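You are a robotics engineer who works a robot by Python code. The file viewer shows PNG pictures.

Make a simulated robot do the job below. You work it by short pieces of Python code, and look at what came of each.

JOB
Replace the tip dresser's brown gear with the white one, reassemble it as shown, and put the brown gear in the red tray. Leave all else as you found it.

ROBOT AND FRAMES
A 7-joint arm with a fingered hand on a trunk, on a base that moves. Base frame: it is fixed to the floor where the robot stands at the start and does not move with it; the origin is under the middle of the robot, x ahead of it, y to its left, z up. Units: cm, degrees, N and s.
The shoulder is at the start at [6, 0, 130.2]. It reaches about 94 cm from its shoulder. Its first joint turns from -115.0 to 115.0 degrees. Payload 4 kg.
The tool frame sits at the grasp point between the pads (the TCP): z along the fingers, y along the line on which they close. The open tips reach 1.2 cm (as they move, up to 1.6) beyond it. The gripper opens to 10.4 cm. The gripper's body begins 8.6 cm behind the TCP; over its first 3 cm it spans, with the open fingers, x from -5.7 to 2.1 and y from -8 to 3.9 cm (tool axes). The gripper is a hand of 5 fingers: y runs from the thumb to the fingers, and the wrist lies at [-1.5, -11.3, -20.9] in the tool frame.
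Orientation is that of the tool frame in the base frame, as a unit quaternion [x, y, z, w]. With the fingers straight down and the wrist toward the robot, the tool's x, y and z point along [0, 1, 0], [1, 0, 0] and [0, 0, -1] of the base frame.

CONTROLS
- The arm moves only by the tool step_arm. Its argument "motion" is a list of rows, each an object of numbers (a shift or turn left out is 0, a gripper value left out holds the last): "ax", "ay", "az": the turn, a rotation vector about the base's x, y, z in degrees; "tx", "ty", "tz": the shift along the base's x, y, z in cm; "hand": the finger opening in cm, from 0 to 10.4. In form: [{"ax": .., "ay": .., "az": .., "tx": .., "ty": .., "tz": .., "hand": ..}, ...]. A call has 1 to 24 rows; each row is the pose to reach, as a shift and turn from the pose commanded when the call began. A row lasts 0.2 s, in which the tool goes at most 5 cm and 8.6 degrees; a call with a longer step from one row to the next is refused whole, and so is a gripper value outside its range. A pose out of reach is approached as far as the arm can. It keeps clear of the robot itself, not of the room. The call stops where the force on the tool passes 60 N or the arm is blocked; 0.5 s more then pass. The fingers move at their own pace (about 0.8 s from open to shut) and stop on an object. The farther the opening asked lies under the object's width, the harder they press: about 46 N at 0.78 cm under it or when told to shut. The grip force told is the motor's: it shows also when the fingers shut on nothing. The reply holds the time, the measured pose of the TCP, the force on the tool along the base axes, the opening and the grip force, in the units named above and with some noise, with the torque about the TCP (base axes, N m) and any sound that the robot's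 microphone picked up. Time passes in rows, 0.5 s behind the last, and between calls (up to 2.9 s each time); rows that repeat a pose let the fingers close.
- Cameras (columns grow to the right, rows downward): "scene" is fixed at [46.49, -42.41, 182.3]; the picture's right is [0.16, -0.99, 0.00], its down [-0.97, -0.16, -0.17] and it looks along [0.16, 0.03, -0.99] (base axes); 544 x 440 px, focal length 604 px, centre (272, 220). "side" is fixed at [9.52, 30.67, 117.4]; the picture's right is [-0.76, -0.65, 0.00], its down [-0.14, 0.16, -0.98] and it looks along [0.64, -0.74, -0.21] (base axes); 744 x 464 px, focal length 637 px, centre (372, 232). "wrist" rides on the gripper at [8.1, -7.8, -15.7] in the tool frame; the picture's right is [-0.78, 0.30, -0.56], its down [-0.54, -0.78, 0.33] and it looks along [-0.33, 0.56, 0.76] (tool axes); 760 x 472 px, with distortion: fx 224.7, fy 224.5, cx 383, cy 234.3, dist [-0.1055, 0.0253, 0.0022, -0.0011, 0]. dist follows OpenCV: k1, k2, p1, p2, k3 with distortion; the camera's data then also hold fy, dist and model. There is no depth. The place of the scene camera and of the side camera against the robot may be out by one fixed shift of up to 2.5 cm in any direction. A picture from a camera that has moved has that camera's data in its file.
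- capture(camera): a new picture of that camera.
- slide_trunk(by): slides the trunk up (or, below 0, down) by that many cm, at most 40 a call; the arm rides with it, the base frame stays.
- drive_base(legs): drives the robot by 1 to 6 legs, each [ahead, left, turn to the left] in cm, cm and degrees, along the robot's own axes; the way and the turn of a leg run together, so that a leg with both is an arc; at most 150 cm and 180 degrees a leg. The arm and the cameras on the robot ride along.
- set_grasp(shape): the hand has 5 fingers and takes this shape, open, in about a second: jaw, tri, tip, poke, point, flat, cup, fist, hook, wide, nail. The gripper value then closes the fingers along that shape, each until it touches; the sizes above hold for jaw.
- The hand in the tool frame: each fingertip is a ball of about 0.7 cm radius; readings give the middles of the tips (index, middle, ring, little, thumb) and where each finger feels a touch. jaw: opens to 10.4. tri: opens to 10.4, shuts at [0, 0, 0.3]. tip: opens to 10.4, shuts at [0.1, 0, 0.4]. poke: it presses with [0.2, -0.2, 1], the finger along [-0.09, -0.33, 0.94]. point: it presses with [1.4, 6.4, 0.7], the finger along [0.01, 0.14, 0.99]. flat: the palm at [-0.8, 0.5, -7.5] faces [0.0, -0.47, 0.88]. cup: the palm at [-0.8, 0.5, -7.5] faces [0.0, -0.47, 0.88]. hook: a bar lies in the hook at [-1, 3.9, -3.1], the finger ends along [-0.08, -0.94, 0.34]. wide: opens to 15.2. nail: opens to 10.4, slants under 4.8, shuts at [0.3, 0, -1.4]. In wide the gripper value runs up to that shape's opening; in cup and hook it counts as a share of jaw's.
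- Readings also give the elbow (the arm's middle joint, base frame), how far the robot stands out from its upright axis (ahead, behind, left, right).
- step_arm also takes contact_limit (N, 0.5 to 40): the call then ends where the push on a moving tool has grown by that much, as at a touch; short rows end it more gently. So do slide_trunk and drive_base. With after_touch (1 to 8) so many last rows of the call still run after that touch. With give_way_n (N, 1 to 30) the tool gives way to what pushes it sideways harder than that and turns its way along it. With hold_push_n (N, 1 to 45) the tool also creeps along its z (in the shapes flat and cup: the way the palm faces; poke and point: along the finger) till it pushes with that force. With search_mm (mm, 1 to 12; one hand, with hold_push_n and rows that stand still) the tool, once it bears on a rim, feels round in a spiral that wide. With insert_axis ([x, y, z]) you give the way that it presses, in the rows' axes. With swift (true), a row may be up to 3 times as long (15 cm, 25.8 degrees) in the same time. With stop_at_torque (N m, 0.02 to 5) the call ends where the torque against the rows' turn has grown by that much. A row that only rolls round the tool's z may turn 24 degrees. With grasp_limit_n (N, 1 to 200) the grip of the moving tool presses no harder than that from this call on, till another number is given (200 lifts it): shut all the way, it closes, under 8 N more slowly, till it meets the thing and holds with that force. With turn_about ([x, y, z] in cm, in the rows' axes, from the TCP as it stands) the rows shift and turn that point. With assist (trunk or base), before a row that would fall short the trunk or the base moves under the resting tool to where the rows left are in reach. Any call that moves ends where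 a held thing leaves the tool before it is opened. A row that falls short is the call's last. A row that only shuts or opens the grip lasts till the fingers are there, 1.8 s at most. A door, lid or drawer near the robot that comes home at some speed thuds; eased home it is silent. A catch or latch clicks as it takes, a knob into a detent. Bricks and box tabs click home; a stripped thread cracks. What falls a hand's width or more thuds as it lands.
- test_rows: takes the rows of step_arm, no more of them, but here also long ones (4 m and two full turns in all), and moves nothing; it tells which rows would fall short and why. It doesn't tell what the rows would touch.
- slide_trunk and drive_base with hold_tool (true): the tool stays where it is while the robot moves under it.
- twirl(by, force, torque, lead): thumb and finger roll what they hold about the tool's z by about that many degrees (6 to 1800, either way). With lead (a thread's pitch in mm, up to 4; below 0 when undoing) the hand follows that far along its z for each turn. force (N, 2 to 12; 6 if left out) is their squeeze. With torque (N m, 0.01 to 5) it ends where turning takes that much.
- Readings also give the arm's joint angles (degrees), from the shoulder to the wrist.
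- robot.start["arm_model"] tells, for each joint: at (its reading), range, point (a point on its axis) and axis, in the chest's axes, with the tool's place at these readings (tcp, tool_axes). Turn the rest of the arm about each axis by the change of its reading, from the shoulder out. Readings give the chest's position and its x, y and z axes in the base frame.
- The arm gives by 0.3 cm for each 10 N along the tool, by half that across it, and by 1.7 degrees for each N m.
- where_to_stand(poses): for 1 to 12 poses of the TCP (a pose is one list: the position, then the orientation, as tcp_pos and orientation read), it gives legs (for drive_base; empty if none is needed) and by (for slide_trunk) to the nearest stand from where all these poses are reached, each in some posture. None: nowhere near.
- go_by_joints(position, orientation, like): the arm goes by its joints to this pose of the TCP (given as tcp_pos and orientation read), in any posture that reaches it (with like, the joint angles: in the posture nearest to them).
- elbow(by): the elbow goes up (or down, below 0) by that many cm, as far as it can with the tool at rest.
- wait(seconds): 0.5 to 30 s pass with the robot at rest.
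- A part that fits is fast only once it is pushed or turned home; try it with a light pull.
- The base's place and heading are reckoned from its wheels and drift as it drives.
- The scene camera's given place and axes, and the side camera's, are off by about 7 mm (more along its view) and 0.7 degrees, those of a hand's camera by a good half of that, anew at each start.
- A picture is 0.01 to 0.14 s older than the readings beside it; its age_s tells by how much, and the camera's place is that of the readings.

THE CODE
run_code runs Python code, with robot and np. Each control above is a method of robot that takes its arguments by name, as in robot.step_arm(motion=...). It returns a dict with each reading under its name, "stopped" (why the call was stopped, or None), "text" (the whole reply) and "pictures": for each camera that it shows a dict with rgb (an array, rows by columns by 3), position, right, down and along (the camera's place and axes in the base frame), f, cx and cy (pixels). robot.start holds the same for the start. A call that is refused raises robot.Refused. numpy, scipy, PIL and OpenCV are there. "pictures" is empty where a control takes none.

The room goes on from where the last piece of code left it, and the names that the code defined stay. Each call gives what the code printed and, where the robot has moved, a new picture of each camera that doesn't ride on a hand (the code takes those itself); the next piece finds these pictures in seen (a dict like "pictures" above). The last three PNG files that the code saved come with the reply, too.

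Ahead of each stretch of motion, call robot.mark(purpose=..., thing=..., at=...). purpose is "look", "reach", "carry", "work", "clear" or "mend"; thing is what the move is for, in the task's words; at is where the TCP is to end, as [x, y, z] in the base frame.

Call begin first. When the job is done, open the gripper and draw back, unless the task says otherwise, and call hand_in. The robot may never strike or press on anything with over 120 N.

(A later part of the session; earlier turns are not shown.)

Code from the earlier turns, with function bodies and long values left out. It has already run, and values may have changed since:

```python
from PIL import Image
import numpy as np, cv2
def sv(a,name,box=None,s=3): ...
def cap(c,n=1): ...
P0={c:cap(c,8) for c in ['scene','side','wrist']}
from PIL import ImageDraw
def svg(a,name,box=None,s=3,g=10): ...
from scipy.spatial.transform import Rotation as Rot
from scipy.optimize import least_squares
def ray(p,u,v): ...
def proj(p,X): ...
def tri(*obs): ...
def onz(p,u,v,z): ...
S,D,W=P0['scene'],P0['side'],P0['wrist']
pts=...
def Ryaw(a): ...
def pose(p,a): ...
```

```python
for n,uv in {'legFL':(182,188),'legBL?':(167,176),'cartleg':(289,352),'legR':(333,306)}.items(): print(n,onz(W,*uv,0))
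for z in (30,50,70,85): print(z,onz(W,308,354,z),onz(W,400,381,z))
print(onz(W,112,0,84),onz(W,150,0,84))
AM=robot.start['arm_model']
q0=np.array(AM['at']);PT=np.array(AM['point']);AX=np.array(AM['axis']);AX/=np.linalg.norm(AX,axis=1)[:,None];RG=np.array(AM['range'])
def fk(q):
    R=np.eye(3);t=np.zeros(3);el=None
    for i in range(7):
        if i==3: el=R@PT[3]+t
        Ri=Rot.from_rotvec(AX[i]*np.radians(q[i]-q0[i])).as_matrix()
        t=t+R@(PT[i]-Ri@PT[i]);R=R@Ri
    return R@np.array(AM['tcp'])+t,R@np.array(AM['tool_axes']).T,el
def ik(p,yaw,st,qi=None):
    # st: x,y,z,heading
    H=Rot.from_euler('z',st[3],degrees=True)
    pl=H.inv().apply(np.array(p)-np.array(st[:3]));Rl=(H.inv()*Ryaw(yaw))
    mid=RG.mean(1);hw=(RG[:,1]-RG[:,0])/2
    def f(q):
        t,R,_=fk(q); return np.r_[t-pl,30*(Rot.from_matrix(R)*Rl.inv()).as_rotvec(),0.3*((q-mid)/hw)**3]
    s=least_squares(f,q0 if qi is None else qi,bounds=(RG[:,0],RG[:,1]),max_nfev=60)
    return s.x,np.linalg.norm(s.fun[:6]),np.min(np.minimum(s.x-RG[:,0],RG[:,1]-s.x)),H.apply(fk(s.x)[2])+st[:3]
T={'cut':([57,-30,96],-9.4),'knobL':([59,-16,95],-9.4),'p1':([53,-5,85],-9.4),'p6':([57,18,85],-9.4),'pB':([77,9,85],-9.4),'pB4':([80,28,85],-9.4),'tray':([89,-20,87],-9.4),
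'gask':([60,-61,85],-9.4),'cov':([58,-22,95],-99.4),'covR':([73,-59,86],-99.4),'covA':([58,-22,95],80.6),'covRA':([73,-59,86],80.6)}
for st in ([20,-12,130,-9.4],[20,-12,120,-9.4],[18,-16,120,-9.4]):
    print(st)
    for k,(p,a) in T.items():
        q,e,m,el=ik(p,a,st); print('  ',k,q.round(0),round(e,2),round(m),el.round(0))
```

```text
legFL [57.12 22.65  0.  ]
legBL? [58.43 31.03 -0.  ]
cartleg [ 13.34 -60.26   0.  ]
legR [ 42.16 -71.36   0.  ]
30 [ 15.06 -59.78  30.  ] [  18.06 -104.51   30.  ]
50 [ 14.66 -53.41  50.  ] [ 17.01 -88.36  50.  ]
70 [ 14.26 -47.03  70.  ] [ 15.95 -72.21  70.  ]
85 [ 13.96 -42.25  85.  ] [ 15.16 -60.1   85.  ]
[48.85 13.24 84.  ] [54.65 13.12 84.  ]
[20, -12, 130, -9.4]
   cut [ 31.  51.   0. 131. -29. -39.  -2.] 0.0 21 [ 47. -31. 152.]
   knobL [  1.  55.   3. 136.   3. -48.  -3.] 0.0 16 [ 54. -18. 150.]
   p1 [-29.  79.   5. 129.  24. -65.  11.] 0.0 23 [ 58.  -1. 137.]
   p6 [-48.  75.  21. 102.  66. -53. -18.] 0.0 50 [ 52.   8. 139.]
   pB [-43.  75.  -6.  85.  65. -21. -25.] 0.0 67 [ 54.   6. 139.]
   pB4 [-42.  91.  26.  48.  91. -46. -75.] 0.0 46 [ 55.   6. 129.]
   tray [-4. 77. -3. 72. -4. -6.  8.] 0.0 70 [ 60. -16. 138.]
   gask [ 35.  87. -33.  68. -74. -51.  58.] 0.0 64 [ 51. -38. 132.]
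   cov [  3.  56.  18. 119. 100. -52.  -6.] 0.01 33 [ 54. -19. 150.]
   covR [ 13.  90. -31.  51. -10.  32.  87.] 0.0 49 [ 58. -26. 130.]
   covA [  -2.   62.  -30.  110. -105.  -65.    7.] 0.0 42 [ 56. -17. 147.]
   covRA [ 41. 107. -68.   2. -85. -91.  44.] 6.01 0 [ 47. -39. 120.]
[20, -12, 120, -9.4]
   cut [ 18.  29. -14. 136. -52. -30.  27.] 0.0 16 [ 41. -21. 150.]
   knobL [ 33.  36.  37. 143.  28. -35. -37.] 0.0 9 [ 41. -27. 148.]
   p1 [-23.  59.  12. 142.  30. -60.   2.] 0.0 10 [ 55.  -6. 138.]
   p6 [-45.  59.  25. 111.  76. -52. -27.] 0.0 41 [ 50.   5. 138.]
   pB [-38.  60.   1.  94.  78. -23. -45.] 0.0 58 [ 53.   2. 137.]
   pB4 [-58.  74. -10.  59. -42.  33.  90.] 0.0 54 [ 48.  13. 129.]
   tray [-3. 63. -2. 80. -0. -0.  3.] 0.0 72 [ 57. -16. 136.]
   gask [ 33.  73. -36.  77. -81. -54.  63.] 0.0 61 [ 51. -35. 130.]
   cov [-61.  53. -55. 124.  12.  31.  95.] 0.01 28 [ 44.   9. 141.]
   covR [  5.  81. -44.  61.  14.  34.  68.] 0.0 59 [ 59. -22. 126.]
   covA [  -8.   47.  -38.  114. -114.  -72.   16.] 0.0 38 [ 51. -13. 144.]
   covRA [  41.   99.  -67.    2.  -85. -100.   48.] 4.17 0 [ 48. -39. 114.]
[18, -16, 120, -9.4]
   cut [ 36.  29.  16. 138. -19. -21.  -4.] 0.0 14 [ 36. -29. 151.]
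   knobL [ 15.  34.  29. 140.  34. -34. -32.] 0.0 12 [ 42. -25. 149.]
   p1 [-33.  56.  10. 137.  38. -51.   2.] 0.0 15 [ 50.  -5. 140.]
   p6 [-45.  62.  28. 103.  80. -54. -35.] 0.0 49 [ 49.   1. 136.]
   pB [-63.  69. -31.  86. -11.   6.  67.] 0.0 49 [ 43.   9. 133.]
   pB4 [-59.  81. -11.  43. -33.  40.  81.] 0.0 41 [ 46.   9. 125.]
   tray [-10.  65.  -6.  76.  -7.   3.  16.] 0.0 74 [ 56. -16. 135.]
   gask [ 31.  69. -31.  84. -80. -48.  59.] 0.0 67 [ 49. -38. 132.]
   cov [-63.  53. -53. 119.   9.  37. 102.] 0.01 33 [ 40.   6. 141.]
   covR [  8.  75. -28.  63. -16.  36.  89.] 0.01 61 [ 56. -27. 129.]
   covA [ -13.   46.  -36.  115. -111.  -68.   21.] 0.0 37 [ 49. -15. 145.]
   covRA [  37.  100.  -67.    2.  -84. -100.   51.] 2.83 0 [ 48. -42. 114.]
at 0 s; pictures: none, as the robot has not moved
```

```python
robot.mark(purpose='reach',thing='cutter on the tip dresser',at=[57.2,-29.9,96.5])
r=robot.drive_base(legs=[[17,-12,0]]); print(r['text'])
r=robot.set_grasp(shape='tip'); print(r['text'])
LOG=[]
def snap(tag,n=4,cams=('wrist','scene','side')):
    e={'tag':tag}
    for c in cams:
        rs=[robot.capture(camera=c) for i in range(n)]
        ps=[x['pictures'][c] for x in rs]
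        p=dict(ps[-1]); p['rgb']=np.mean([q['rgb'].astype(float) for q in ps],0).round().astype(np.uint8)
        for k in ['position','right','down','along']: p[k]=np.mean([q[k] for q in ps],0)
        e[c]=p
    e['r']={k:v for k,v in rs[-1].items() if k!='pictures'}
    LOG.append(e); return e
e=snap('stand'); print(e['r'])
svg(e['wrist']['rgb'],'c.png',None,2,50)
```

```text
time: 2.0
tcp_pos: [37.71, -50.66, 105.54]
orientation: [0.707, 0.707, -0.001, -0.001]
ft_force: [-0.6, 0.1, 0.3]
wrist_torque: [-0.02, 0.03, 0.0]
opening: 10.35
gripper_force: 0.1
shape: jaw
fingertips: [[0.59, 5.84, 0.34], [-1.14, 5.92, 0.39], [-2.72, 5.91, -0.09], [-4.28, 5.79, -1.9], [0.01, -5.85, 0.15]]
joint angles: [77.4, 40.8, -8.7, 109.3, -115.1, -48.1, 43.1]
elbow: [27.32, -34.02, 156.67]
trunk travel left (down, up): [-88.2, 10.8]
robot x, y, heading: [16.24, -11.89, -0.0]
stands out: [28.9, 27.6, 27.6, 46.1]
chest position: [16.44, -11.99, 130.29]
chest axes: [[1.0, 0.0001, -0.0006], [-0.0001, 1.0, 0.0012], [0.0006, -0.0012, 1.0]]
time: 2.9
tcp_pos: [37.68, -50.66, 105.58]
orientation: [0.707, 0.707, -0.001, -0.001]
ft_force: [0.8, -0.4, 0.4]
wrist_torque: [0.0, 0.01, 0.0]
opening: 10.36
gripper_force: 0.0
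shape: tip
fingertips: [[0.15, 5.85, 0.36], [-0.88, -0.4, -4.5], [-2.53, -0.72, -5.34], [-3.71, -0.87, -5.56], [0.01, -5.85, 0.15]]
joint angles: [77.4, 40.8, -8.7, 109.4, -115.1, -48.0, 43.0]
elbow: [27.63, -34.24, 156.59]
trunk travel left (down, up): [-88.2, 10.8]
robot x, y, heading: [16.26, -11.9, -0.0]
stands out: [27.9, 27.6, 27.6, 46.1]
chest position: [16.43, -11.97, 130.29]
chest axes: [[1.0, 0.0, -0.0003], [0.0, 1.0, 0.0009], [0.0003, -0.0009, 1.0]]
{'stopped': None, 'text': 'taken', 'taken': ''}
at 3 s; pictures: scene, side, c.png
```

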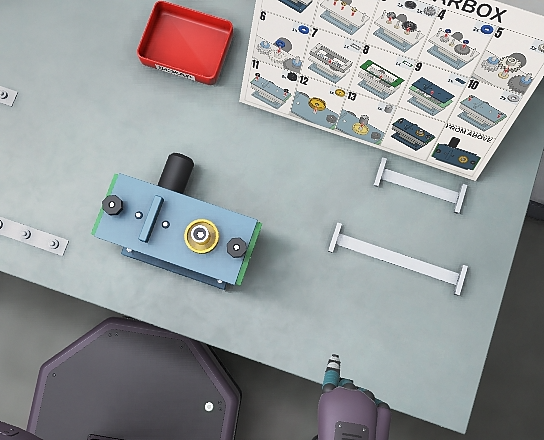

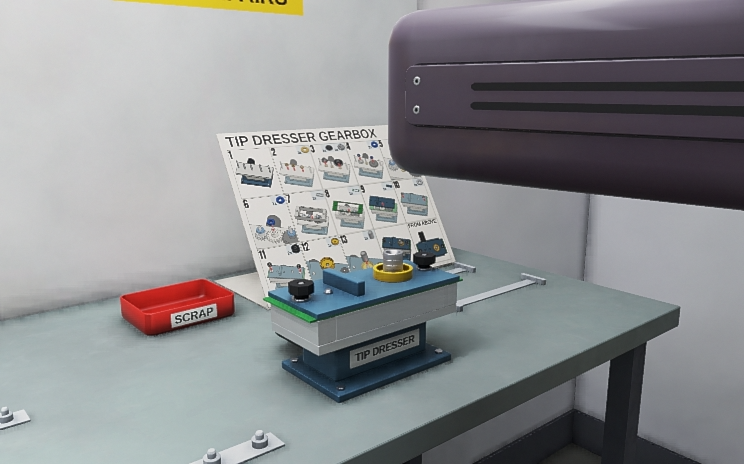

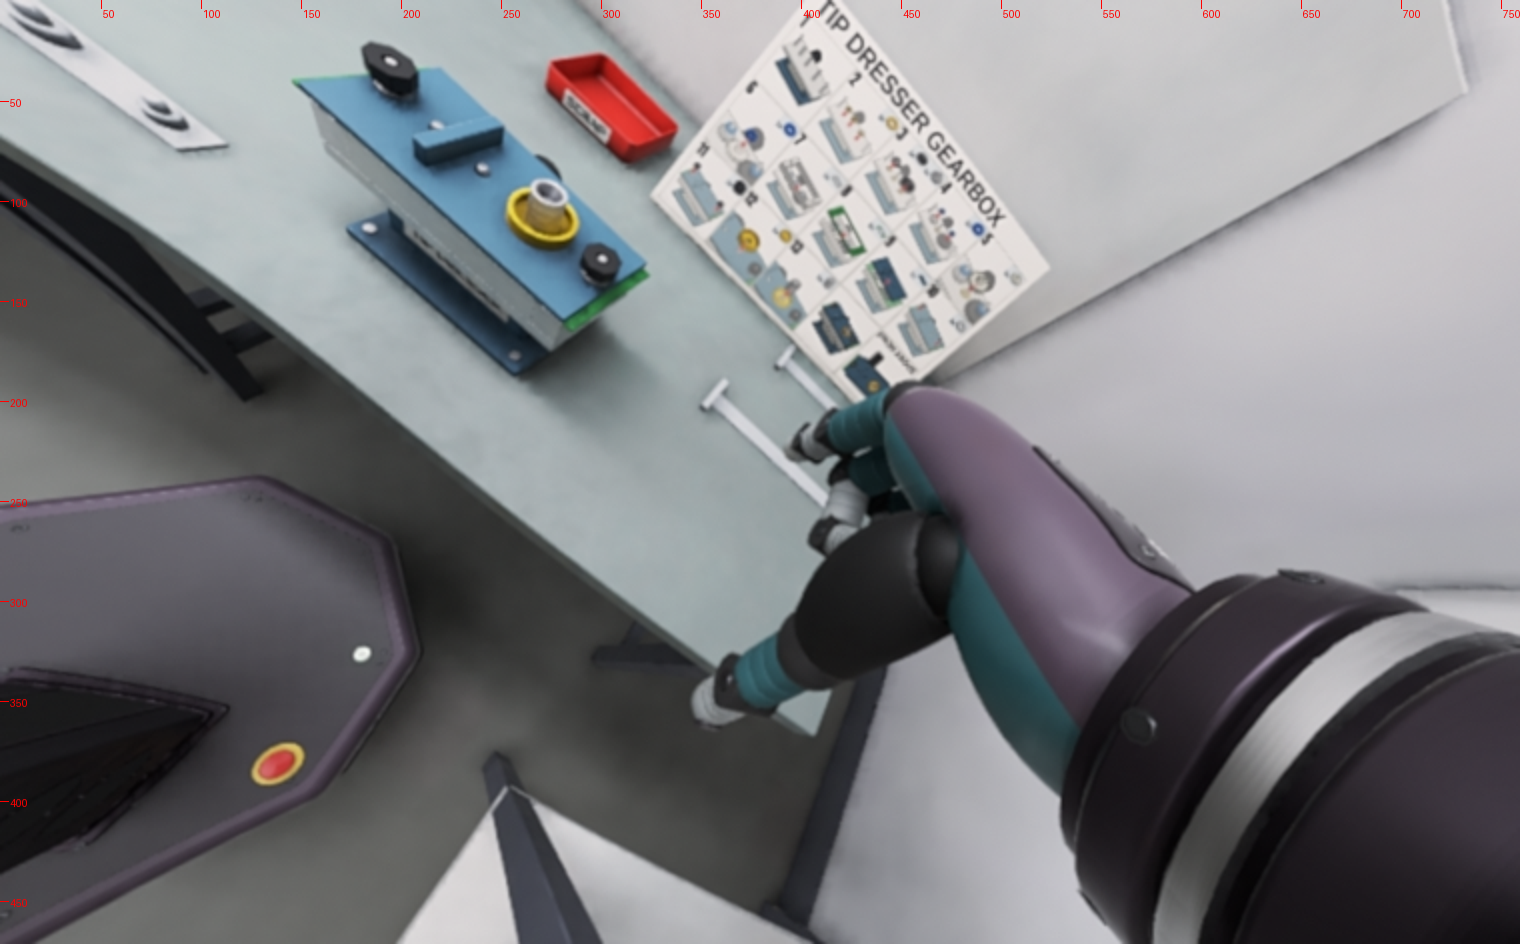

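```python
ST={'r':r}
def cur():
    r=ST['r']; return np.array(r['tcp_pos'],float),Rot.from_quat(r['orientation'])
def brief(r):
    R=Rot.from_quat(r['orientation'])*Ryaw(0).inv()
    print('t',r['time'],'p',r['tcp_pos'],'rot',np.degrees(R.as_rotvec()).round(1),'F',r['ft_force'],'T',r['wrist_torque'],'open',r['opening'],'grip',r['gripper_force'],'stop',r['stopped'])
    known=('time','tcp_pos','orientation','ft_force','wrist_torque','opening','gripper_force','shape','fingertips','joint angles','elbow','trunk travel','robot x','stands out','chest')
    for l in r['text'].split('\n'):
        if not l.startswith(known): print('   |',l)
    print('   tips',r['fingertips'][0],r['fingertips'][4],'q',r['joint angles'])
# camera->tool transform (nominal)
w=LOG[0]['wrist']; p_,R_=cur()
CAMR=R_.inv().as_matrix()@np.array([w['right'],w['down'],w['along']]).T; CAMT=R_.inv().apply(w['position']-p_)
print(CAMT,CAMR.T)
def tool_from(w):
    M=np.array([w['right'],w['down'],w['along']]).T
    R=Rot.from_matrix(M@CAMR.T); return w['position']-R.apply(CAMT),R
def path_rows(wps,yaw=None,hand=None,v=3.5,w=7.5,rad=2.5,R1=None,hfrac=(0,0.7),rfrac=(0,0.9),ease=True,p0=None,R0=None):
    if p0 is None: p0,R0=cur()
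    pts=[p0]+[np.array(x,float) for x in wps]
    # round the corners
    dense=[pts[0]]
    for i in range(1,len(pts)-1):
        a,b,c=pts[i-1],pts[i],pts[i+1]
        la,lc=np.linalg.norm(b-a),np.linalg.norm(c-b)
        ra,rc=min(rad,la*.5),min(rad,lc*.5)
        s=b+(a-b)*ra/max(la,1e-6);e=b+(c-b)*rc/max(lc,1e-6)
        for t in np.linspace(0,1,12): dense.append((1-t)**2*s+2*t*(1-t)*b+t*t*e)
    dense.append(pts[-1]);dense=np.array(dense)
    L=np.r_[0,np.cumsum(np.linalg.norm(np.diff(dense,axis=0),axis=1))]
    if R1 is None: R1=R0 if yaw is None else Ryaw(yaw)
    rv=np.degrees((R1*R0.inv()).as_rotvec())
    k=1.3 if ease else 1
    n=int(max(1,np.ceil(k*L[-1]/v),np.ceil(k*np.linalg.norm(rv)/w/(rfrac[1]-rfrac[0]))))
    h0=ST.get('hand',ST['r']['opening']);rows=[]
    for i in range(1,n+1):
        t=i/n
        if ease: t=0.5*t+0.5*(3*t*t-2*t**3)
        p=np.array([np.interp(t*L[-1],L,dense[:,j]) for j in range(3)])-p0
        a=rv*np.clip((t-rfrac[0])/(rfrac[1]-rfrac[0]),0,1)
        row=dict(tx=p[0],ty=p[1],tz=p[2],ax=a[0],ay=a[1],az=a[2])
        if hand is not None: row['hand']=h0+(hand-h0)*np.clip((t-hfrac[0])/(hfrac[1]-hfrac[0]),0,1)
        rows.append({k:round(float(x),3) for k,x in row.items()})
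    return rows
def step(rows,quiet=False,**kw):
    r=robot.step_arm(motion=rows,**kw); ST['r']=r
    for x in rows:
        if 'hand' in x: ST['hand']=x['hand']
    if not quiet: brief(r)
    return r
def go(wps,yaw=None,hand=None,kw={},**k):
    rows=path_rows(wps,yaw,hand,**k)
    assert len(rows)<=24,len(rows)
    return step(rows,**kw)
YAW=-9.4
ST['hand']=10.4
go([[57.2,-29.9,103]],YAW,5.0)
e=snap('abovecut')
svg(e['wrist']['rgb'],'c.png',None,2,50)
```

```text
[  8.07  -7.95 -15.84] [[-0.78  0.3  -0.56]
 [-0.54 -0.78  0.33]
 [-0.33  0.56  0.76]]
t 6.4 p [57.15, -29.65, 102.99] rot [-0.2 -0.2 -9.3] F [-0.4, 0.0, -0.1] T [0.0, 0.03, -0.03] open 4.88 grip 0.0 stop None
   | joints allow a turn about the tool's z of: [60.0, -20.0]
   tips [0.0, 3.23, 0.42] [-0.05, -3.29, 0.3] q [40.4, 37.2, 3.7, 130.1, -36.5, -25.2, 9.4]
at 6 s; pictures: scene, side, c.png
```

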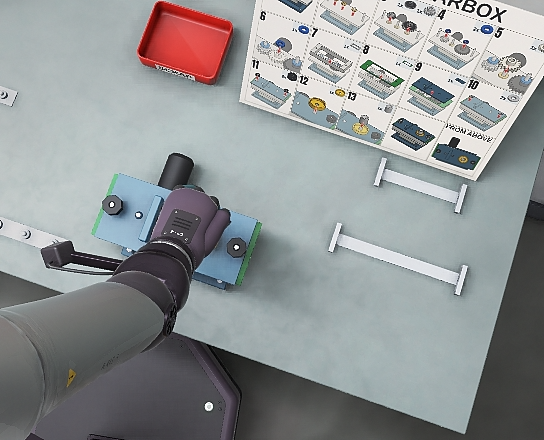

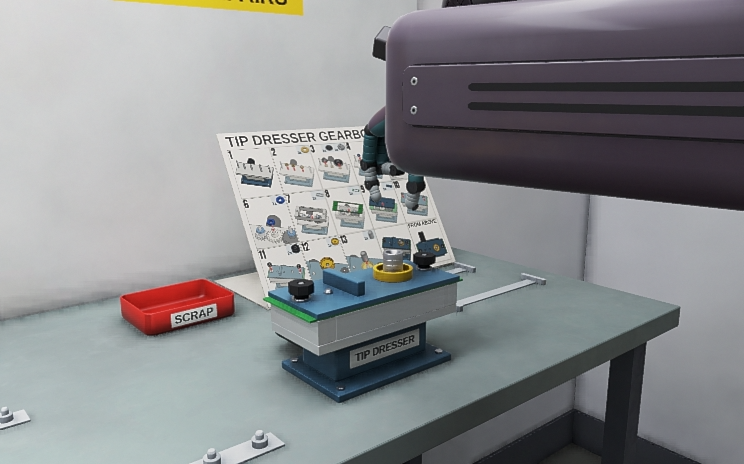

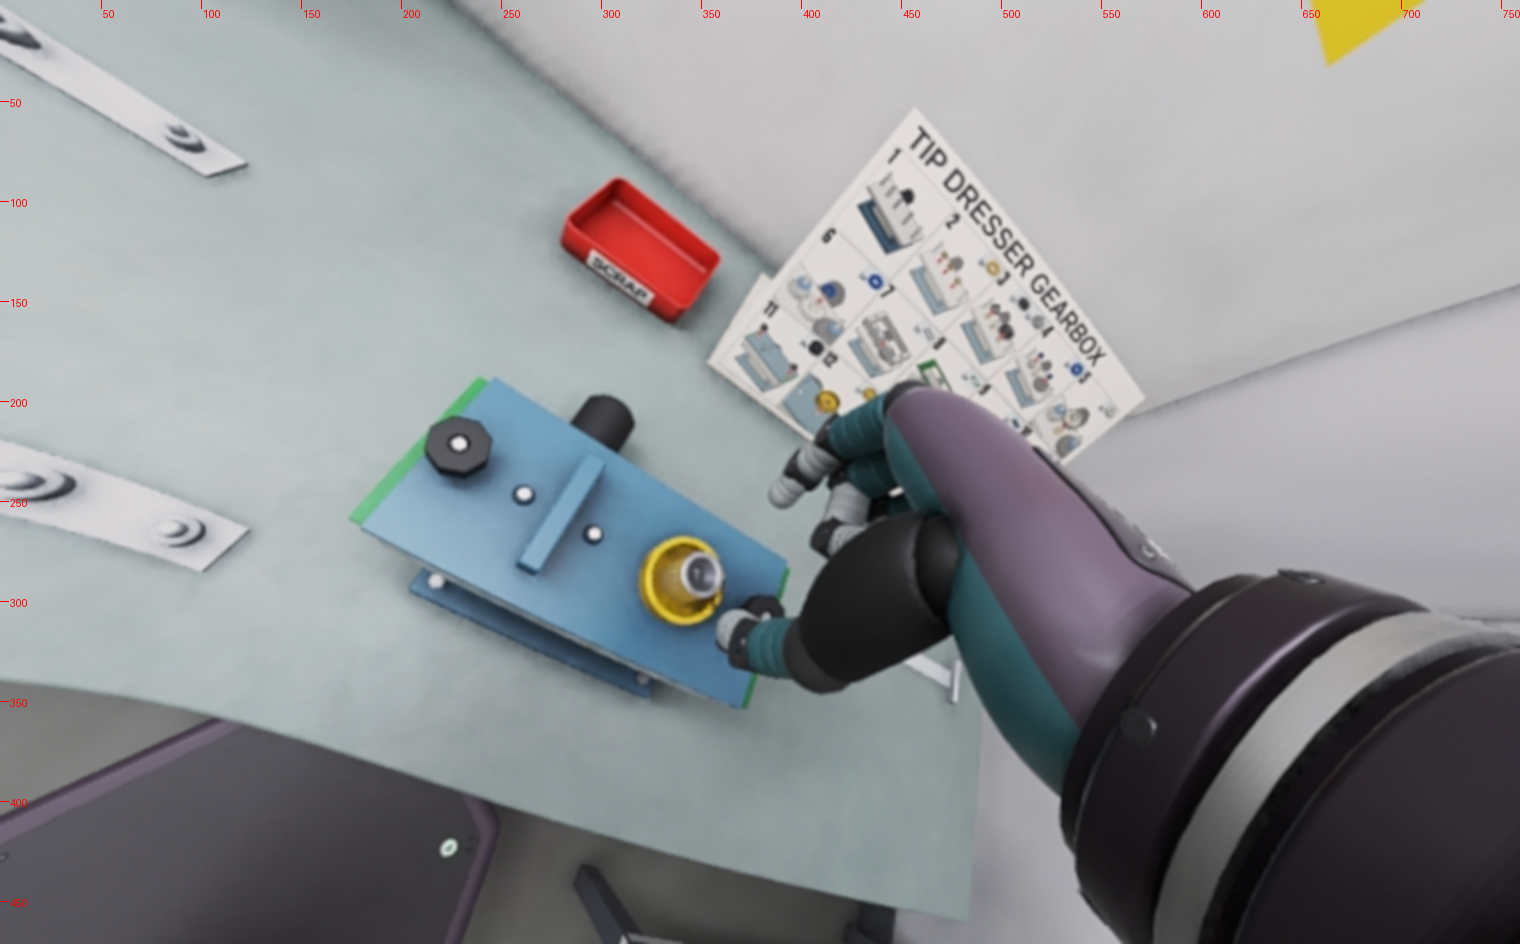

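```python
ws=[robot.capture(camera='wrist')['pictures']['wrist'] for i in range(12)]
tp=[tool_from(w) for w in ws]
print(np.array([t[0] for t in tp]).std(0),np.array([np.degrees((t[1]*Ryaw(0).inv()).as_rotvec()) for t in tp]).std(0))
print(np.array([t[0] for t in tp]).mean(0),np.array([np.degrees((t[1]*Ryaw(0).inv()).as_rotvec()) for t in tp]).mean(0))
svg(LOG[1]['wrist']['rgb'],'a.png',(170,180,420,360),6)
svg(LOG[0]['wrist']['rgb'],'b.png',(130,10,380,220),6)
svg(LOG[1]['side']['rgb'],'c.png',(340,150,460,290),9)
```

```text
[0. 0. 0.] [0. 0. 0.]
[ 57.1  -29.66 102.89] [-0.13  0.09 -9.42]
at 6 s; pictures: a.png, b.png, c.png
```

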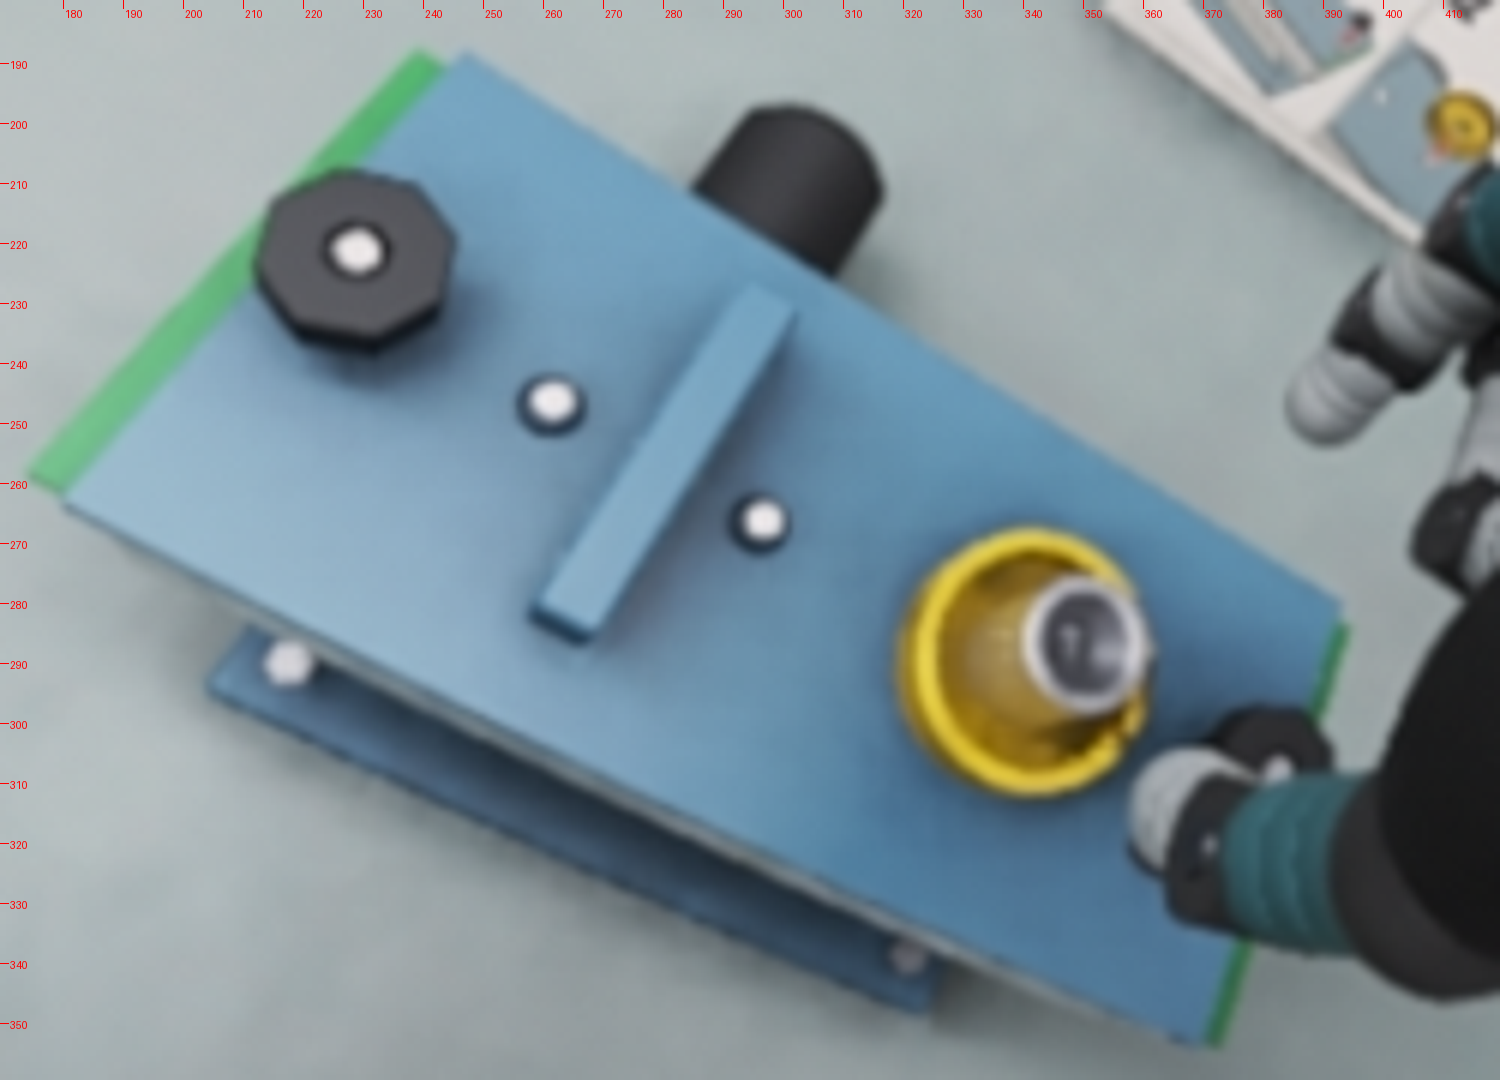

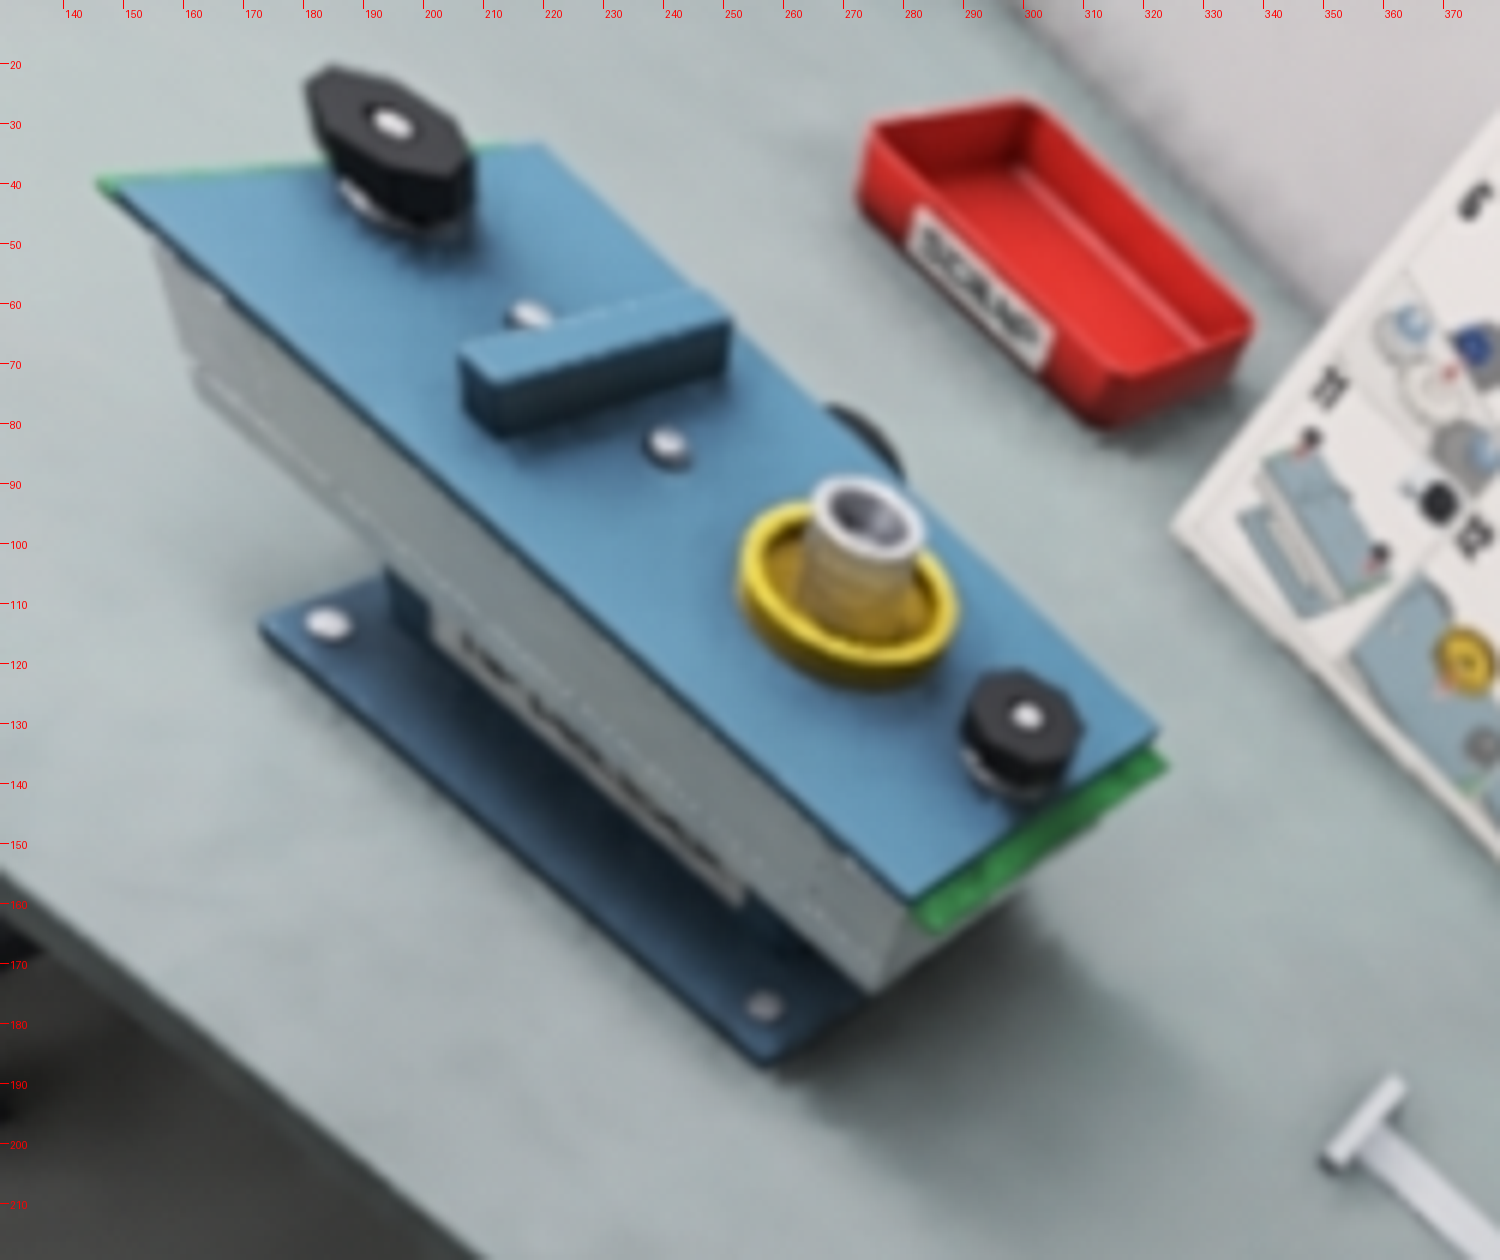

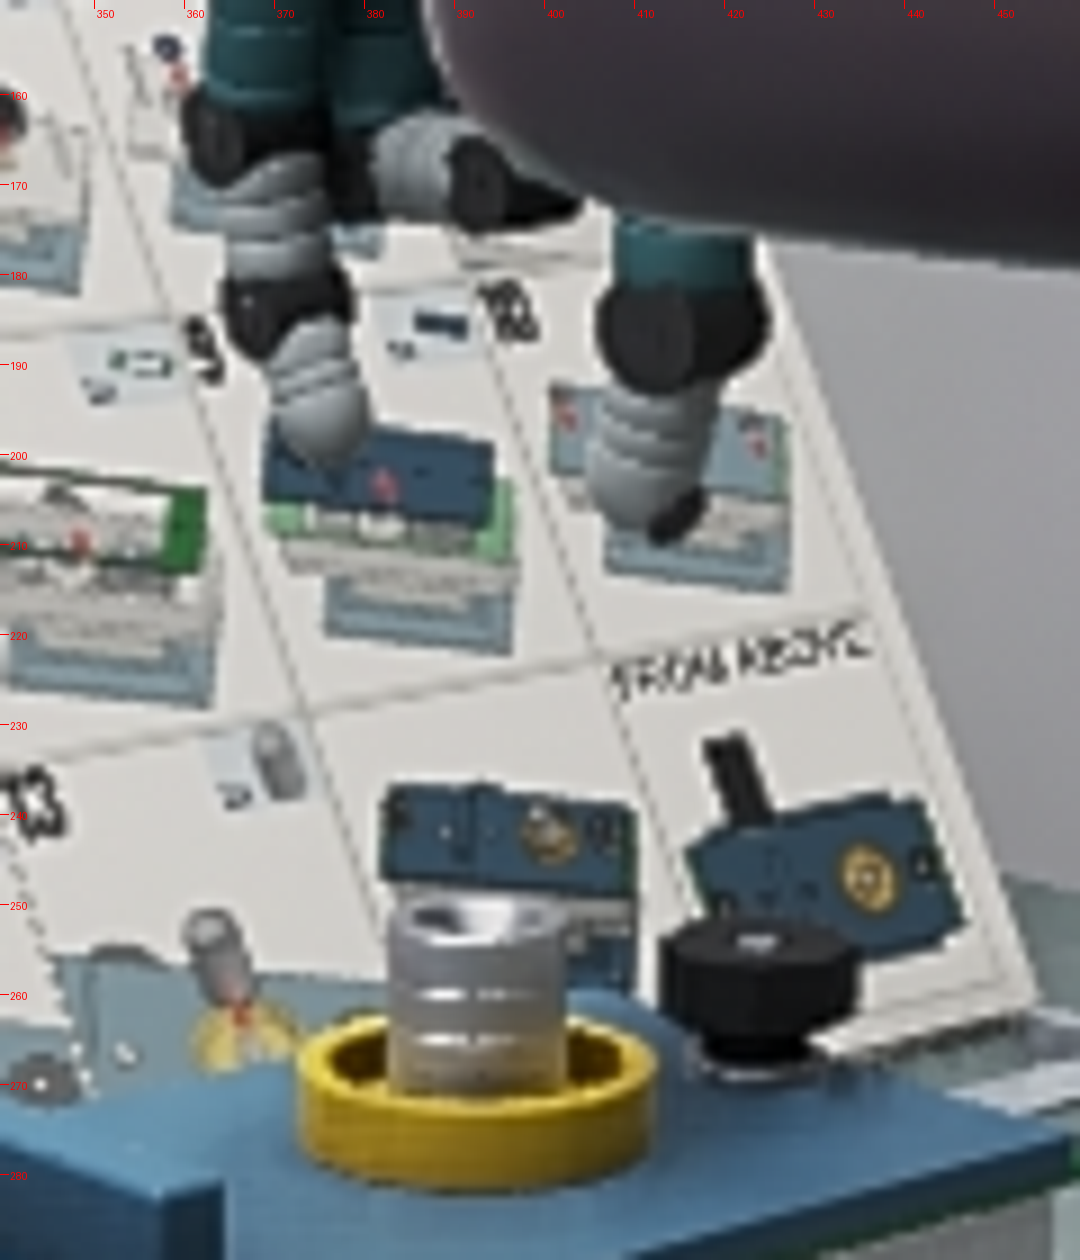

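```python
def Z(box,s): return lambda X,Y:(box[0]+X/s-.5,box[1]+Y/s-.5)
OBS={}  # (view,name)->(u,v,sigma)
def add(view,z,sig=0.5,**k):
    for n,xy in k.items(): OBS[(view,n)]=(*z(*xy),sig)
add('S',Z((80,140),7),kL=(222,452),kR=(1094,750),s1=(407,523),s2=(597,589),cut=(838,656),bFL=(342,769),bFR=(979,990),cBL=(274,231),cFR=(1082,1014),cBR=(1243,560),gBL=(243,235),gFL=(76,657),gFR=(1124,1017),gBR=(1276,585),dish=(850,673),ribF=(434,700),ribB=(548,393),baseFL=(288,795))
add('D',Z((250,230),6),kL=(306,317),kR=(1045,148),s1=(468,360),cut=(858,131),bFL=(545,943),bFR=(1132,720),cFL=(400,510),cFR=(1258,274),cBL=(108,368),gFL=(362,547),gBL=(79,409),gFR=(1277,295),dish=(858,228),ribF=(668,311),ribB=(459,238),baseFL=(536,1003))
add(0,Z((130,10),6),kL=(393,124),kR=(1027,715),s1=(530,313),s2=(665,441),cut=(868,517),bFL=(328,623),bFR=(764,1005),cFR=(911,900),cBR=(1162,731),cBL=(541,142),gFR=(932,934),gBR=(1170,766),gFL=(95,181),dish=(848,582),ribF=(478,363),ribB=(712,303),baseFL=(258,624))
add(1,Z((170,180),6),kL=(357,250),s1=(553,400),s2=(764,521),cut=(1086,644),bFL=(289,663),cBL=(467,50),cFL=(62,498),cBR=(1342,602),gBL=(420,48),gFL=(27,472),dish=(1033,661),ribF=(569,614),ribB=(775,296),baseFL=(205,684))
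I=lambda x,y:(x,y)
add('S',I,0.7,p1=(51.5,243),p2=(23.5,233.2),pB=(0,92.5),stF=(62,255),stB=(68.3,240),sBL=(239,102),r2L=(334.5,236.8),r1L=(379.7,171.3))
add('D',I,0.7,p1=(259.3,431),p2=(211,449),pB=(4.5,407.5),stF=(284.5,443.3),stB=(269.5,431.3),sTL=(216.5,133.3),sTR=(406.3,123.7))
h=Z((0,0),2)
add(0,h,1,stF=(178,150),stB=(229,145),sBL=(650,194),sTR=(1051,268),r2L=(714,393),r1L=(786,357))
add(1,h,1,stF=(203,571),stB=(250,529),sBL=(707,362),sTL=(915,106),sTR=(1146,398),p1=(170,530))
# fingertip observations: (view, logindex, finger)
LOG[0]['r']=dict(tcp_pos=[37.68,-50.66,105.58],orientation=[0.707,0.707,-0.001,-0.001],fingertips=[[0.15,5.85,0.36],0,0,0,[0.01,-5.85,0.15]])
LOG[1]['r']={k:v for k,v in ST['r'].items() if k!='pictures'}
FO=[(1,1,0,390.6,246.7,1.2),(1,1,4,367,316.5,2.5),('D',1,0,375.3,195.7,.8),('D',1,4,411,203.3,1.0)]
def adj(p,d):
    M=np.array([p['right'],p['down'],p['along']]).T
    U,_,Vt=np.linalg.svd(M);M=U@Vt
    q=dict(p);q['position']=p['position']+M@d[:3];M=M@Rot.from_rotvec(np.radians(d[3:6])).as_matrix()
    q['right'],q['down'],q['along']=M.T;return q
CAL={'S':np.zeros(6),'D':np.zeros(6),'W':np.zeros(6)};PTS={}
def cam(view):
    if view=='S': return adj(S,CAL['S'])
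    if view=='D': return adj(D,CAL['D'])
    return adj(adj(LOG[view]['wrist'],CAL.get(view,np.zeros(6))),CAL['W'])
EXTRA=[]
def BA(verbose=True):
    names=sorted({n for v,n in OBS if sum(1 for a,b in OBS if b==n)>1}); views=sorted({v for v,n in OBS if not isinstance(v,str)})
    keys=['S','D','W']+views
    x0=np.concatenate([CAL.get(k,np.zeros(6)) for k in keys]+[PTS[n] if n in PTS else tri(*[(cam(v),*OBS[(v,m)][:2]) for v,m in OBS if m==n])[0] for n in names])
    byv={v:[n for a,n in OBS if a==v and n in names] for v in ['S','D']+views}
    def unpack(x):
        for i,k in enumerate(keys): CAL[k]=x[6*i:6*i+6].copy()
        for i,n in enumerate(names): PTS[n]=x[6*len(keys)+3*i:][:3].copy()
    def f(x):
        unpack(x);res=[];C={v:cam(v) for v in byv}
        for v,ns in byv.items():
            o=np.array([OBS[(v,n)] for n in ns]);res.append(((proj(C[v],np.array([PTS[n] for n in ns]))-o[:,:2])/o[:,2:]).ravel())
        for v,li,fi,u,vv,sg in FO:
            p,R=tool_from(LOG[li]['wrist']);X=p+R.apply(LOG[li]['r']['fingertips'][fi])
            res.append((proj(C[v] if isinstance(v,str) else adj(LOG[v]['wrist'],CAL['W']),X)-[u,vv])/sg)
        for k in keys: res.append(CAL[k]/{'S':[1.5]*3+[.6]*3,'D':[1.5]*3+[.6]*3,'W':[.3]*3+[.35]*3}.get(k,[.04]*3+[.08]*3))
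        for g in EXTRA: res.append(np.atleast_1d(g()))
        return np.concatenate(res)
    s=least_squares(f,x0,loss='soft_l1');f(s.x)
    cov=np.linalg.inv(s.jac.T@s.jac);sd=np.sqrt(np.diag(cov))
    if verbose:
        print('rms',np.sqrt(np.mean(s.fun**2)))
        for i,k in enumerate(keys): print(k,CAL[k],sd[6*i:6*i+6] if isinstance(k,str) else '')
        for i,n in enumerate(names): print(n,PTS[n],sd[6*len(keys)+3*i:][:3])
        for (v,n),o in OBS.items():
            if n in names:
                e=proj(cam(v),PTS[n])-o[:2]
                if np.linalg.norm(e)>2.5*o[2]: print('  out',v,n,e)
        for v,li,fi,u,vv,sg in FO:
            p,R=tool_from(LOG[li]['wrist']);print('  fo',v,li,fi,proj(cam(v) if isinstance(v,str) else adj(LOG[v]['wrist'],CAL['W']),p+R.apply(LOG[li]['r']['fingertips'][fi]))-[u,vv])
EXTRA.append(lambda:np.array([PTS['cFL'][2]-PTS['cBL'][2],PTS['cFL'][2]-PTS['cFR'][2],PTS['cFL'][2]-PTS['cBR'][2],PTS['kL'][2]-PTS['kR'][2],PTS['bFL'][2]-PTS['bFR'][2],PTS['stF'][2]-PTS['stB'][2],PTS['p1'][2]-PTS['pB'][2],PTS['r1L'][2]-PTS['r2L'][2]])/0.05)
BA()
```

```text
rms 0.4318817891487436
S [-0.18  0.39  1.56  0.3   0.12  0.17] [0.4  0.45 0.38 0.3  0.26 0.21]
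D [ 0.88  1.04  0.36 -0.88 -0.12  0.07] [0.33 0.32 0.41 0.23 0.23 0.15]
W [-0.13 -0.24  0.59 -0.57 -0.17 -0.11] [0.11 0.11 0.24 0.2  0.2  0.15]
0 [-0.    0.01  0.01 -0.04 -0.02 -0.01] 
1 [-0.   -0.   -0.01  0.01  0.01  0.  ] 
bFL [ 54.62 -17.5   83.22] [0.16 0.18 0.16]
bFR [ 52.01 -32.88  83.25] [0.17 0.17 0.16]
baseFL [ 53.75 -16.23  82.74] [0.17 0.19 0.16]
cBL [ 64.96 -16.1   92.59] [0.15 0.18 0.14]
cBR [ 61.23 -37.75  92.56] [0.15 0.15 0.14]
cFL [ 55.   -14.36  92.57] [0.15 0.18 0.14]
cFR [ 51.25 -36.02  92.58] [0.15 0.15 0.14]
cut [ 57.38 -30.12  95.87] [0.14 0.15 0.14]
dish [ 57.33 -30.06  93.78] [0.14 0.16 0.14]
gBL [ 64.89 -15.28  91.99] [0.15 0.18 0.15]
gBR [ 60.89 -38.49  91.96] [0.17 0.16 0.22]
gFL [ 55.28 -13.65  92.  ] [0.15 0.18 0.15]
gFR [ 51.29 -36.82  91.93] [0.15 0.16 0.15]
kL [ 59.73 -16.58  94.59] [0.14 0.17 0.14]
kR [ 56.49 -35.48  94.58] [0.14 0.15 0.14]
p1 [53.54 -5.03 83.63] [0.18 0.22 0.17]
p2 [54.5  -0.15 83.6 ] [0.22 0.23 0.19]
pB [77.27  9.23 83.62] [0.25 0.26 0.18]
r1L [ 74.25 -56.14  82.56] [0.28 0.22 0.42]
r2L [ 62.1  -50.22  82.56] [0.23 0.2  0.41]
ribB [ 62.03 -22.94  94.3 ] [0.14 0.16 0.15]
ribF [ 55.39 -21.84  94.38] [0.14 0.16 0.14]
s1 [ 59.1  -20.23  93.  ] [0.14 0.17 0.14]
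s2 [ 58.33 -24.44  93.05] [0.15 0.16 0.17]
sBL [ 82.48 -30.78  82.61] [0.3  0.21 0.43]
sTL [ 97.15 -33.27 108.42] [0.61 0.37 0.23]
sTR [ 90.   -74.73 108.37] [0.58 0.57 0.28]
stB [54.63 -7.16 82.2 ] [0.18 0.21 0.17]
stF [51.93 -6.71 82.2 ] [0.18 0.21 0.17]
  fo 1 1 0 [-0.14 -0.37]
  fo 1 1 4 [ 0.99 -1.66]
  fo D 1 0 [0.03 1.04]
  fo D 1 4 [ 0.2  -0.43]
at 6 s; pictures: none, as the robot has not moved
```

```python
YAW=-9.8
def snap(tag,n=4,cams=('wrist','scene','side')):
    e={'tag':tag}
    for c in cams:
        ps=[robot.capture(camera=c)['pictures'][c] for i in range(n)]
        p=dict(ps[-1]); p['rgb']=np.mean([q['rgb'].astype(float) for q in ps],0).round().astype(np.uint8)
        e[c]=p
    e['r']={k:v for k,v in ST['r'].items() if k!='pictures'}
    LOG.append(e); p,R=tool_from(e['wrist'])
    print('snap',len(LOG)-1,tag,p,np.degrees((R*Ryaw(0).inv()).as_rotvec()))
    return e
go([[57.38,-30.1,95.35]],YAW,4.0,v=2.5)
e=snap('atcut')
svg(e['wrist']['rgb'],'a.png',(290,200,460,360),7)
svg(e['side']['rgb'],'c.png',(340,200,460,290),9)
```

```text
t 7.8 p [57.35, -30.07, 95.38] rot [ 0.   0.  -9.8] F [0.5, 0.2, -0.4] T [0.03, -0.01, 0.02] open 3.83 grip 0.1 stop None
   | joints allow a turn about the tool's z of: [70.0, -320.0]
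   tips [0.06, 2.68, 0.37] [0.0, -2.86, 0.3] q [36.6, 53.0, -0.8, 124.6, -29.6, -35.2, 2.9]
snap 2 atcut [ 57.39 -30.18  95.29] [ 0.03  0.17 -9.87]
at 8 s; pictures: scene, side, a.png, c.png
```

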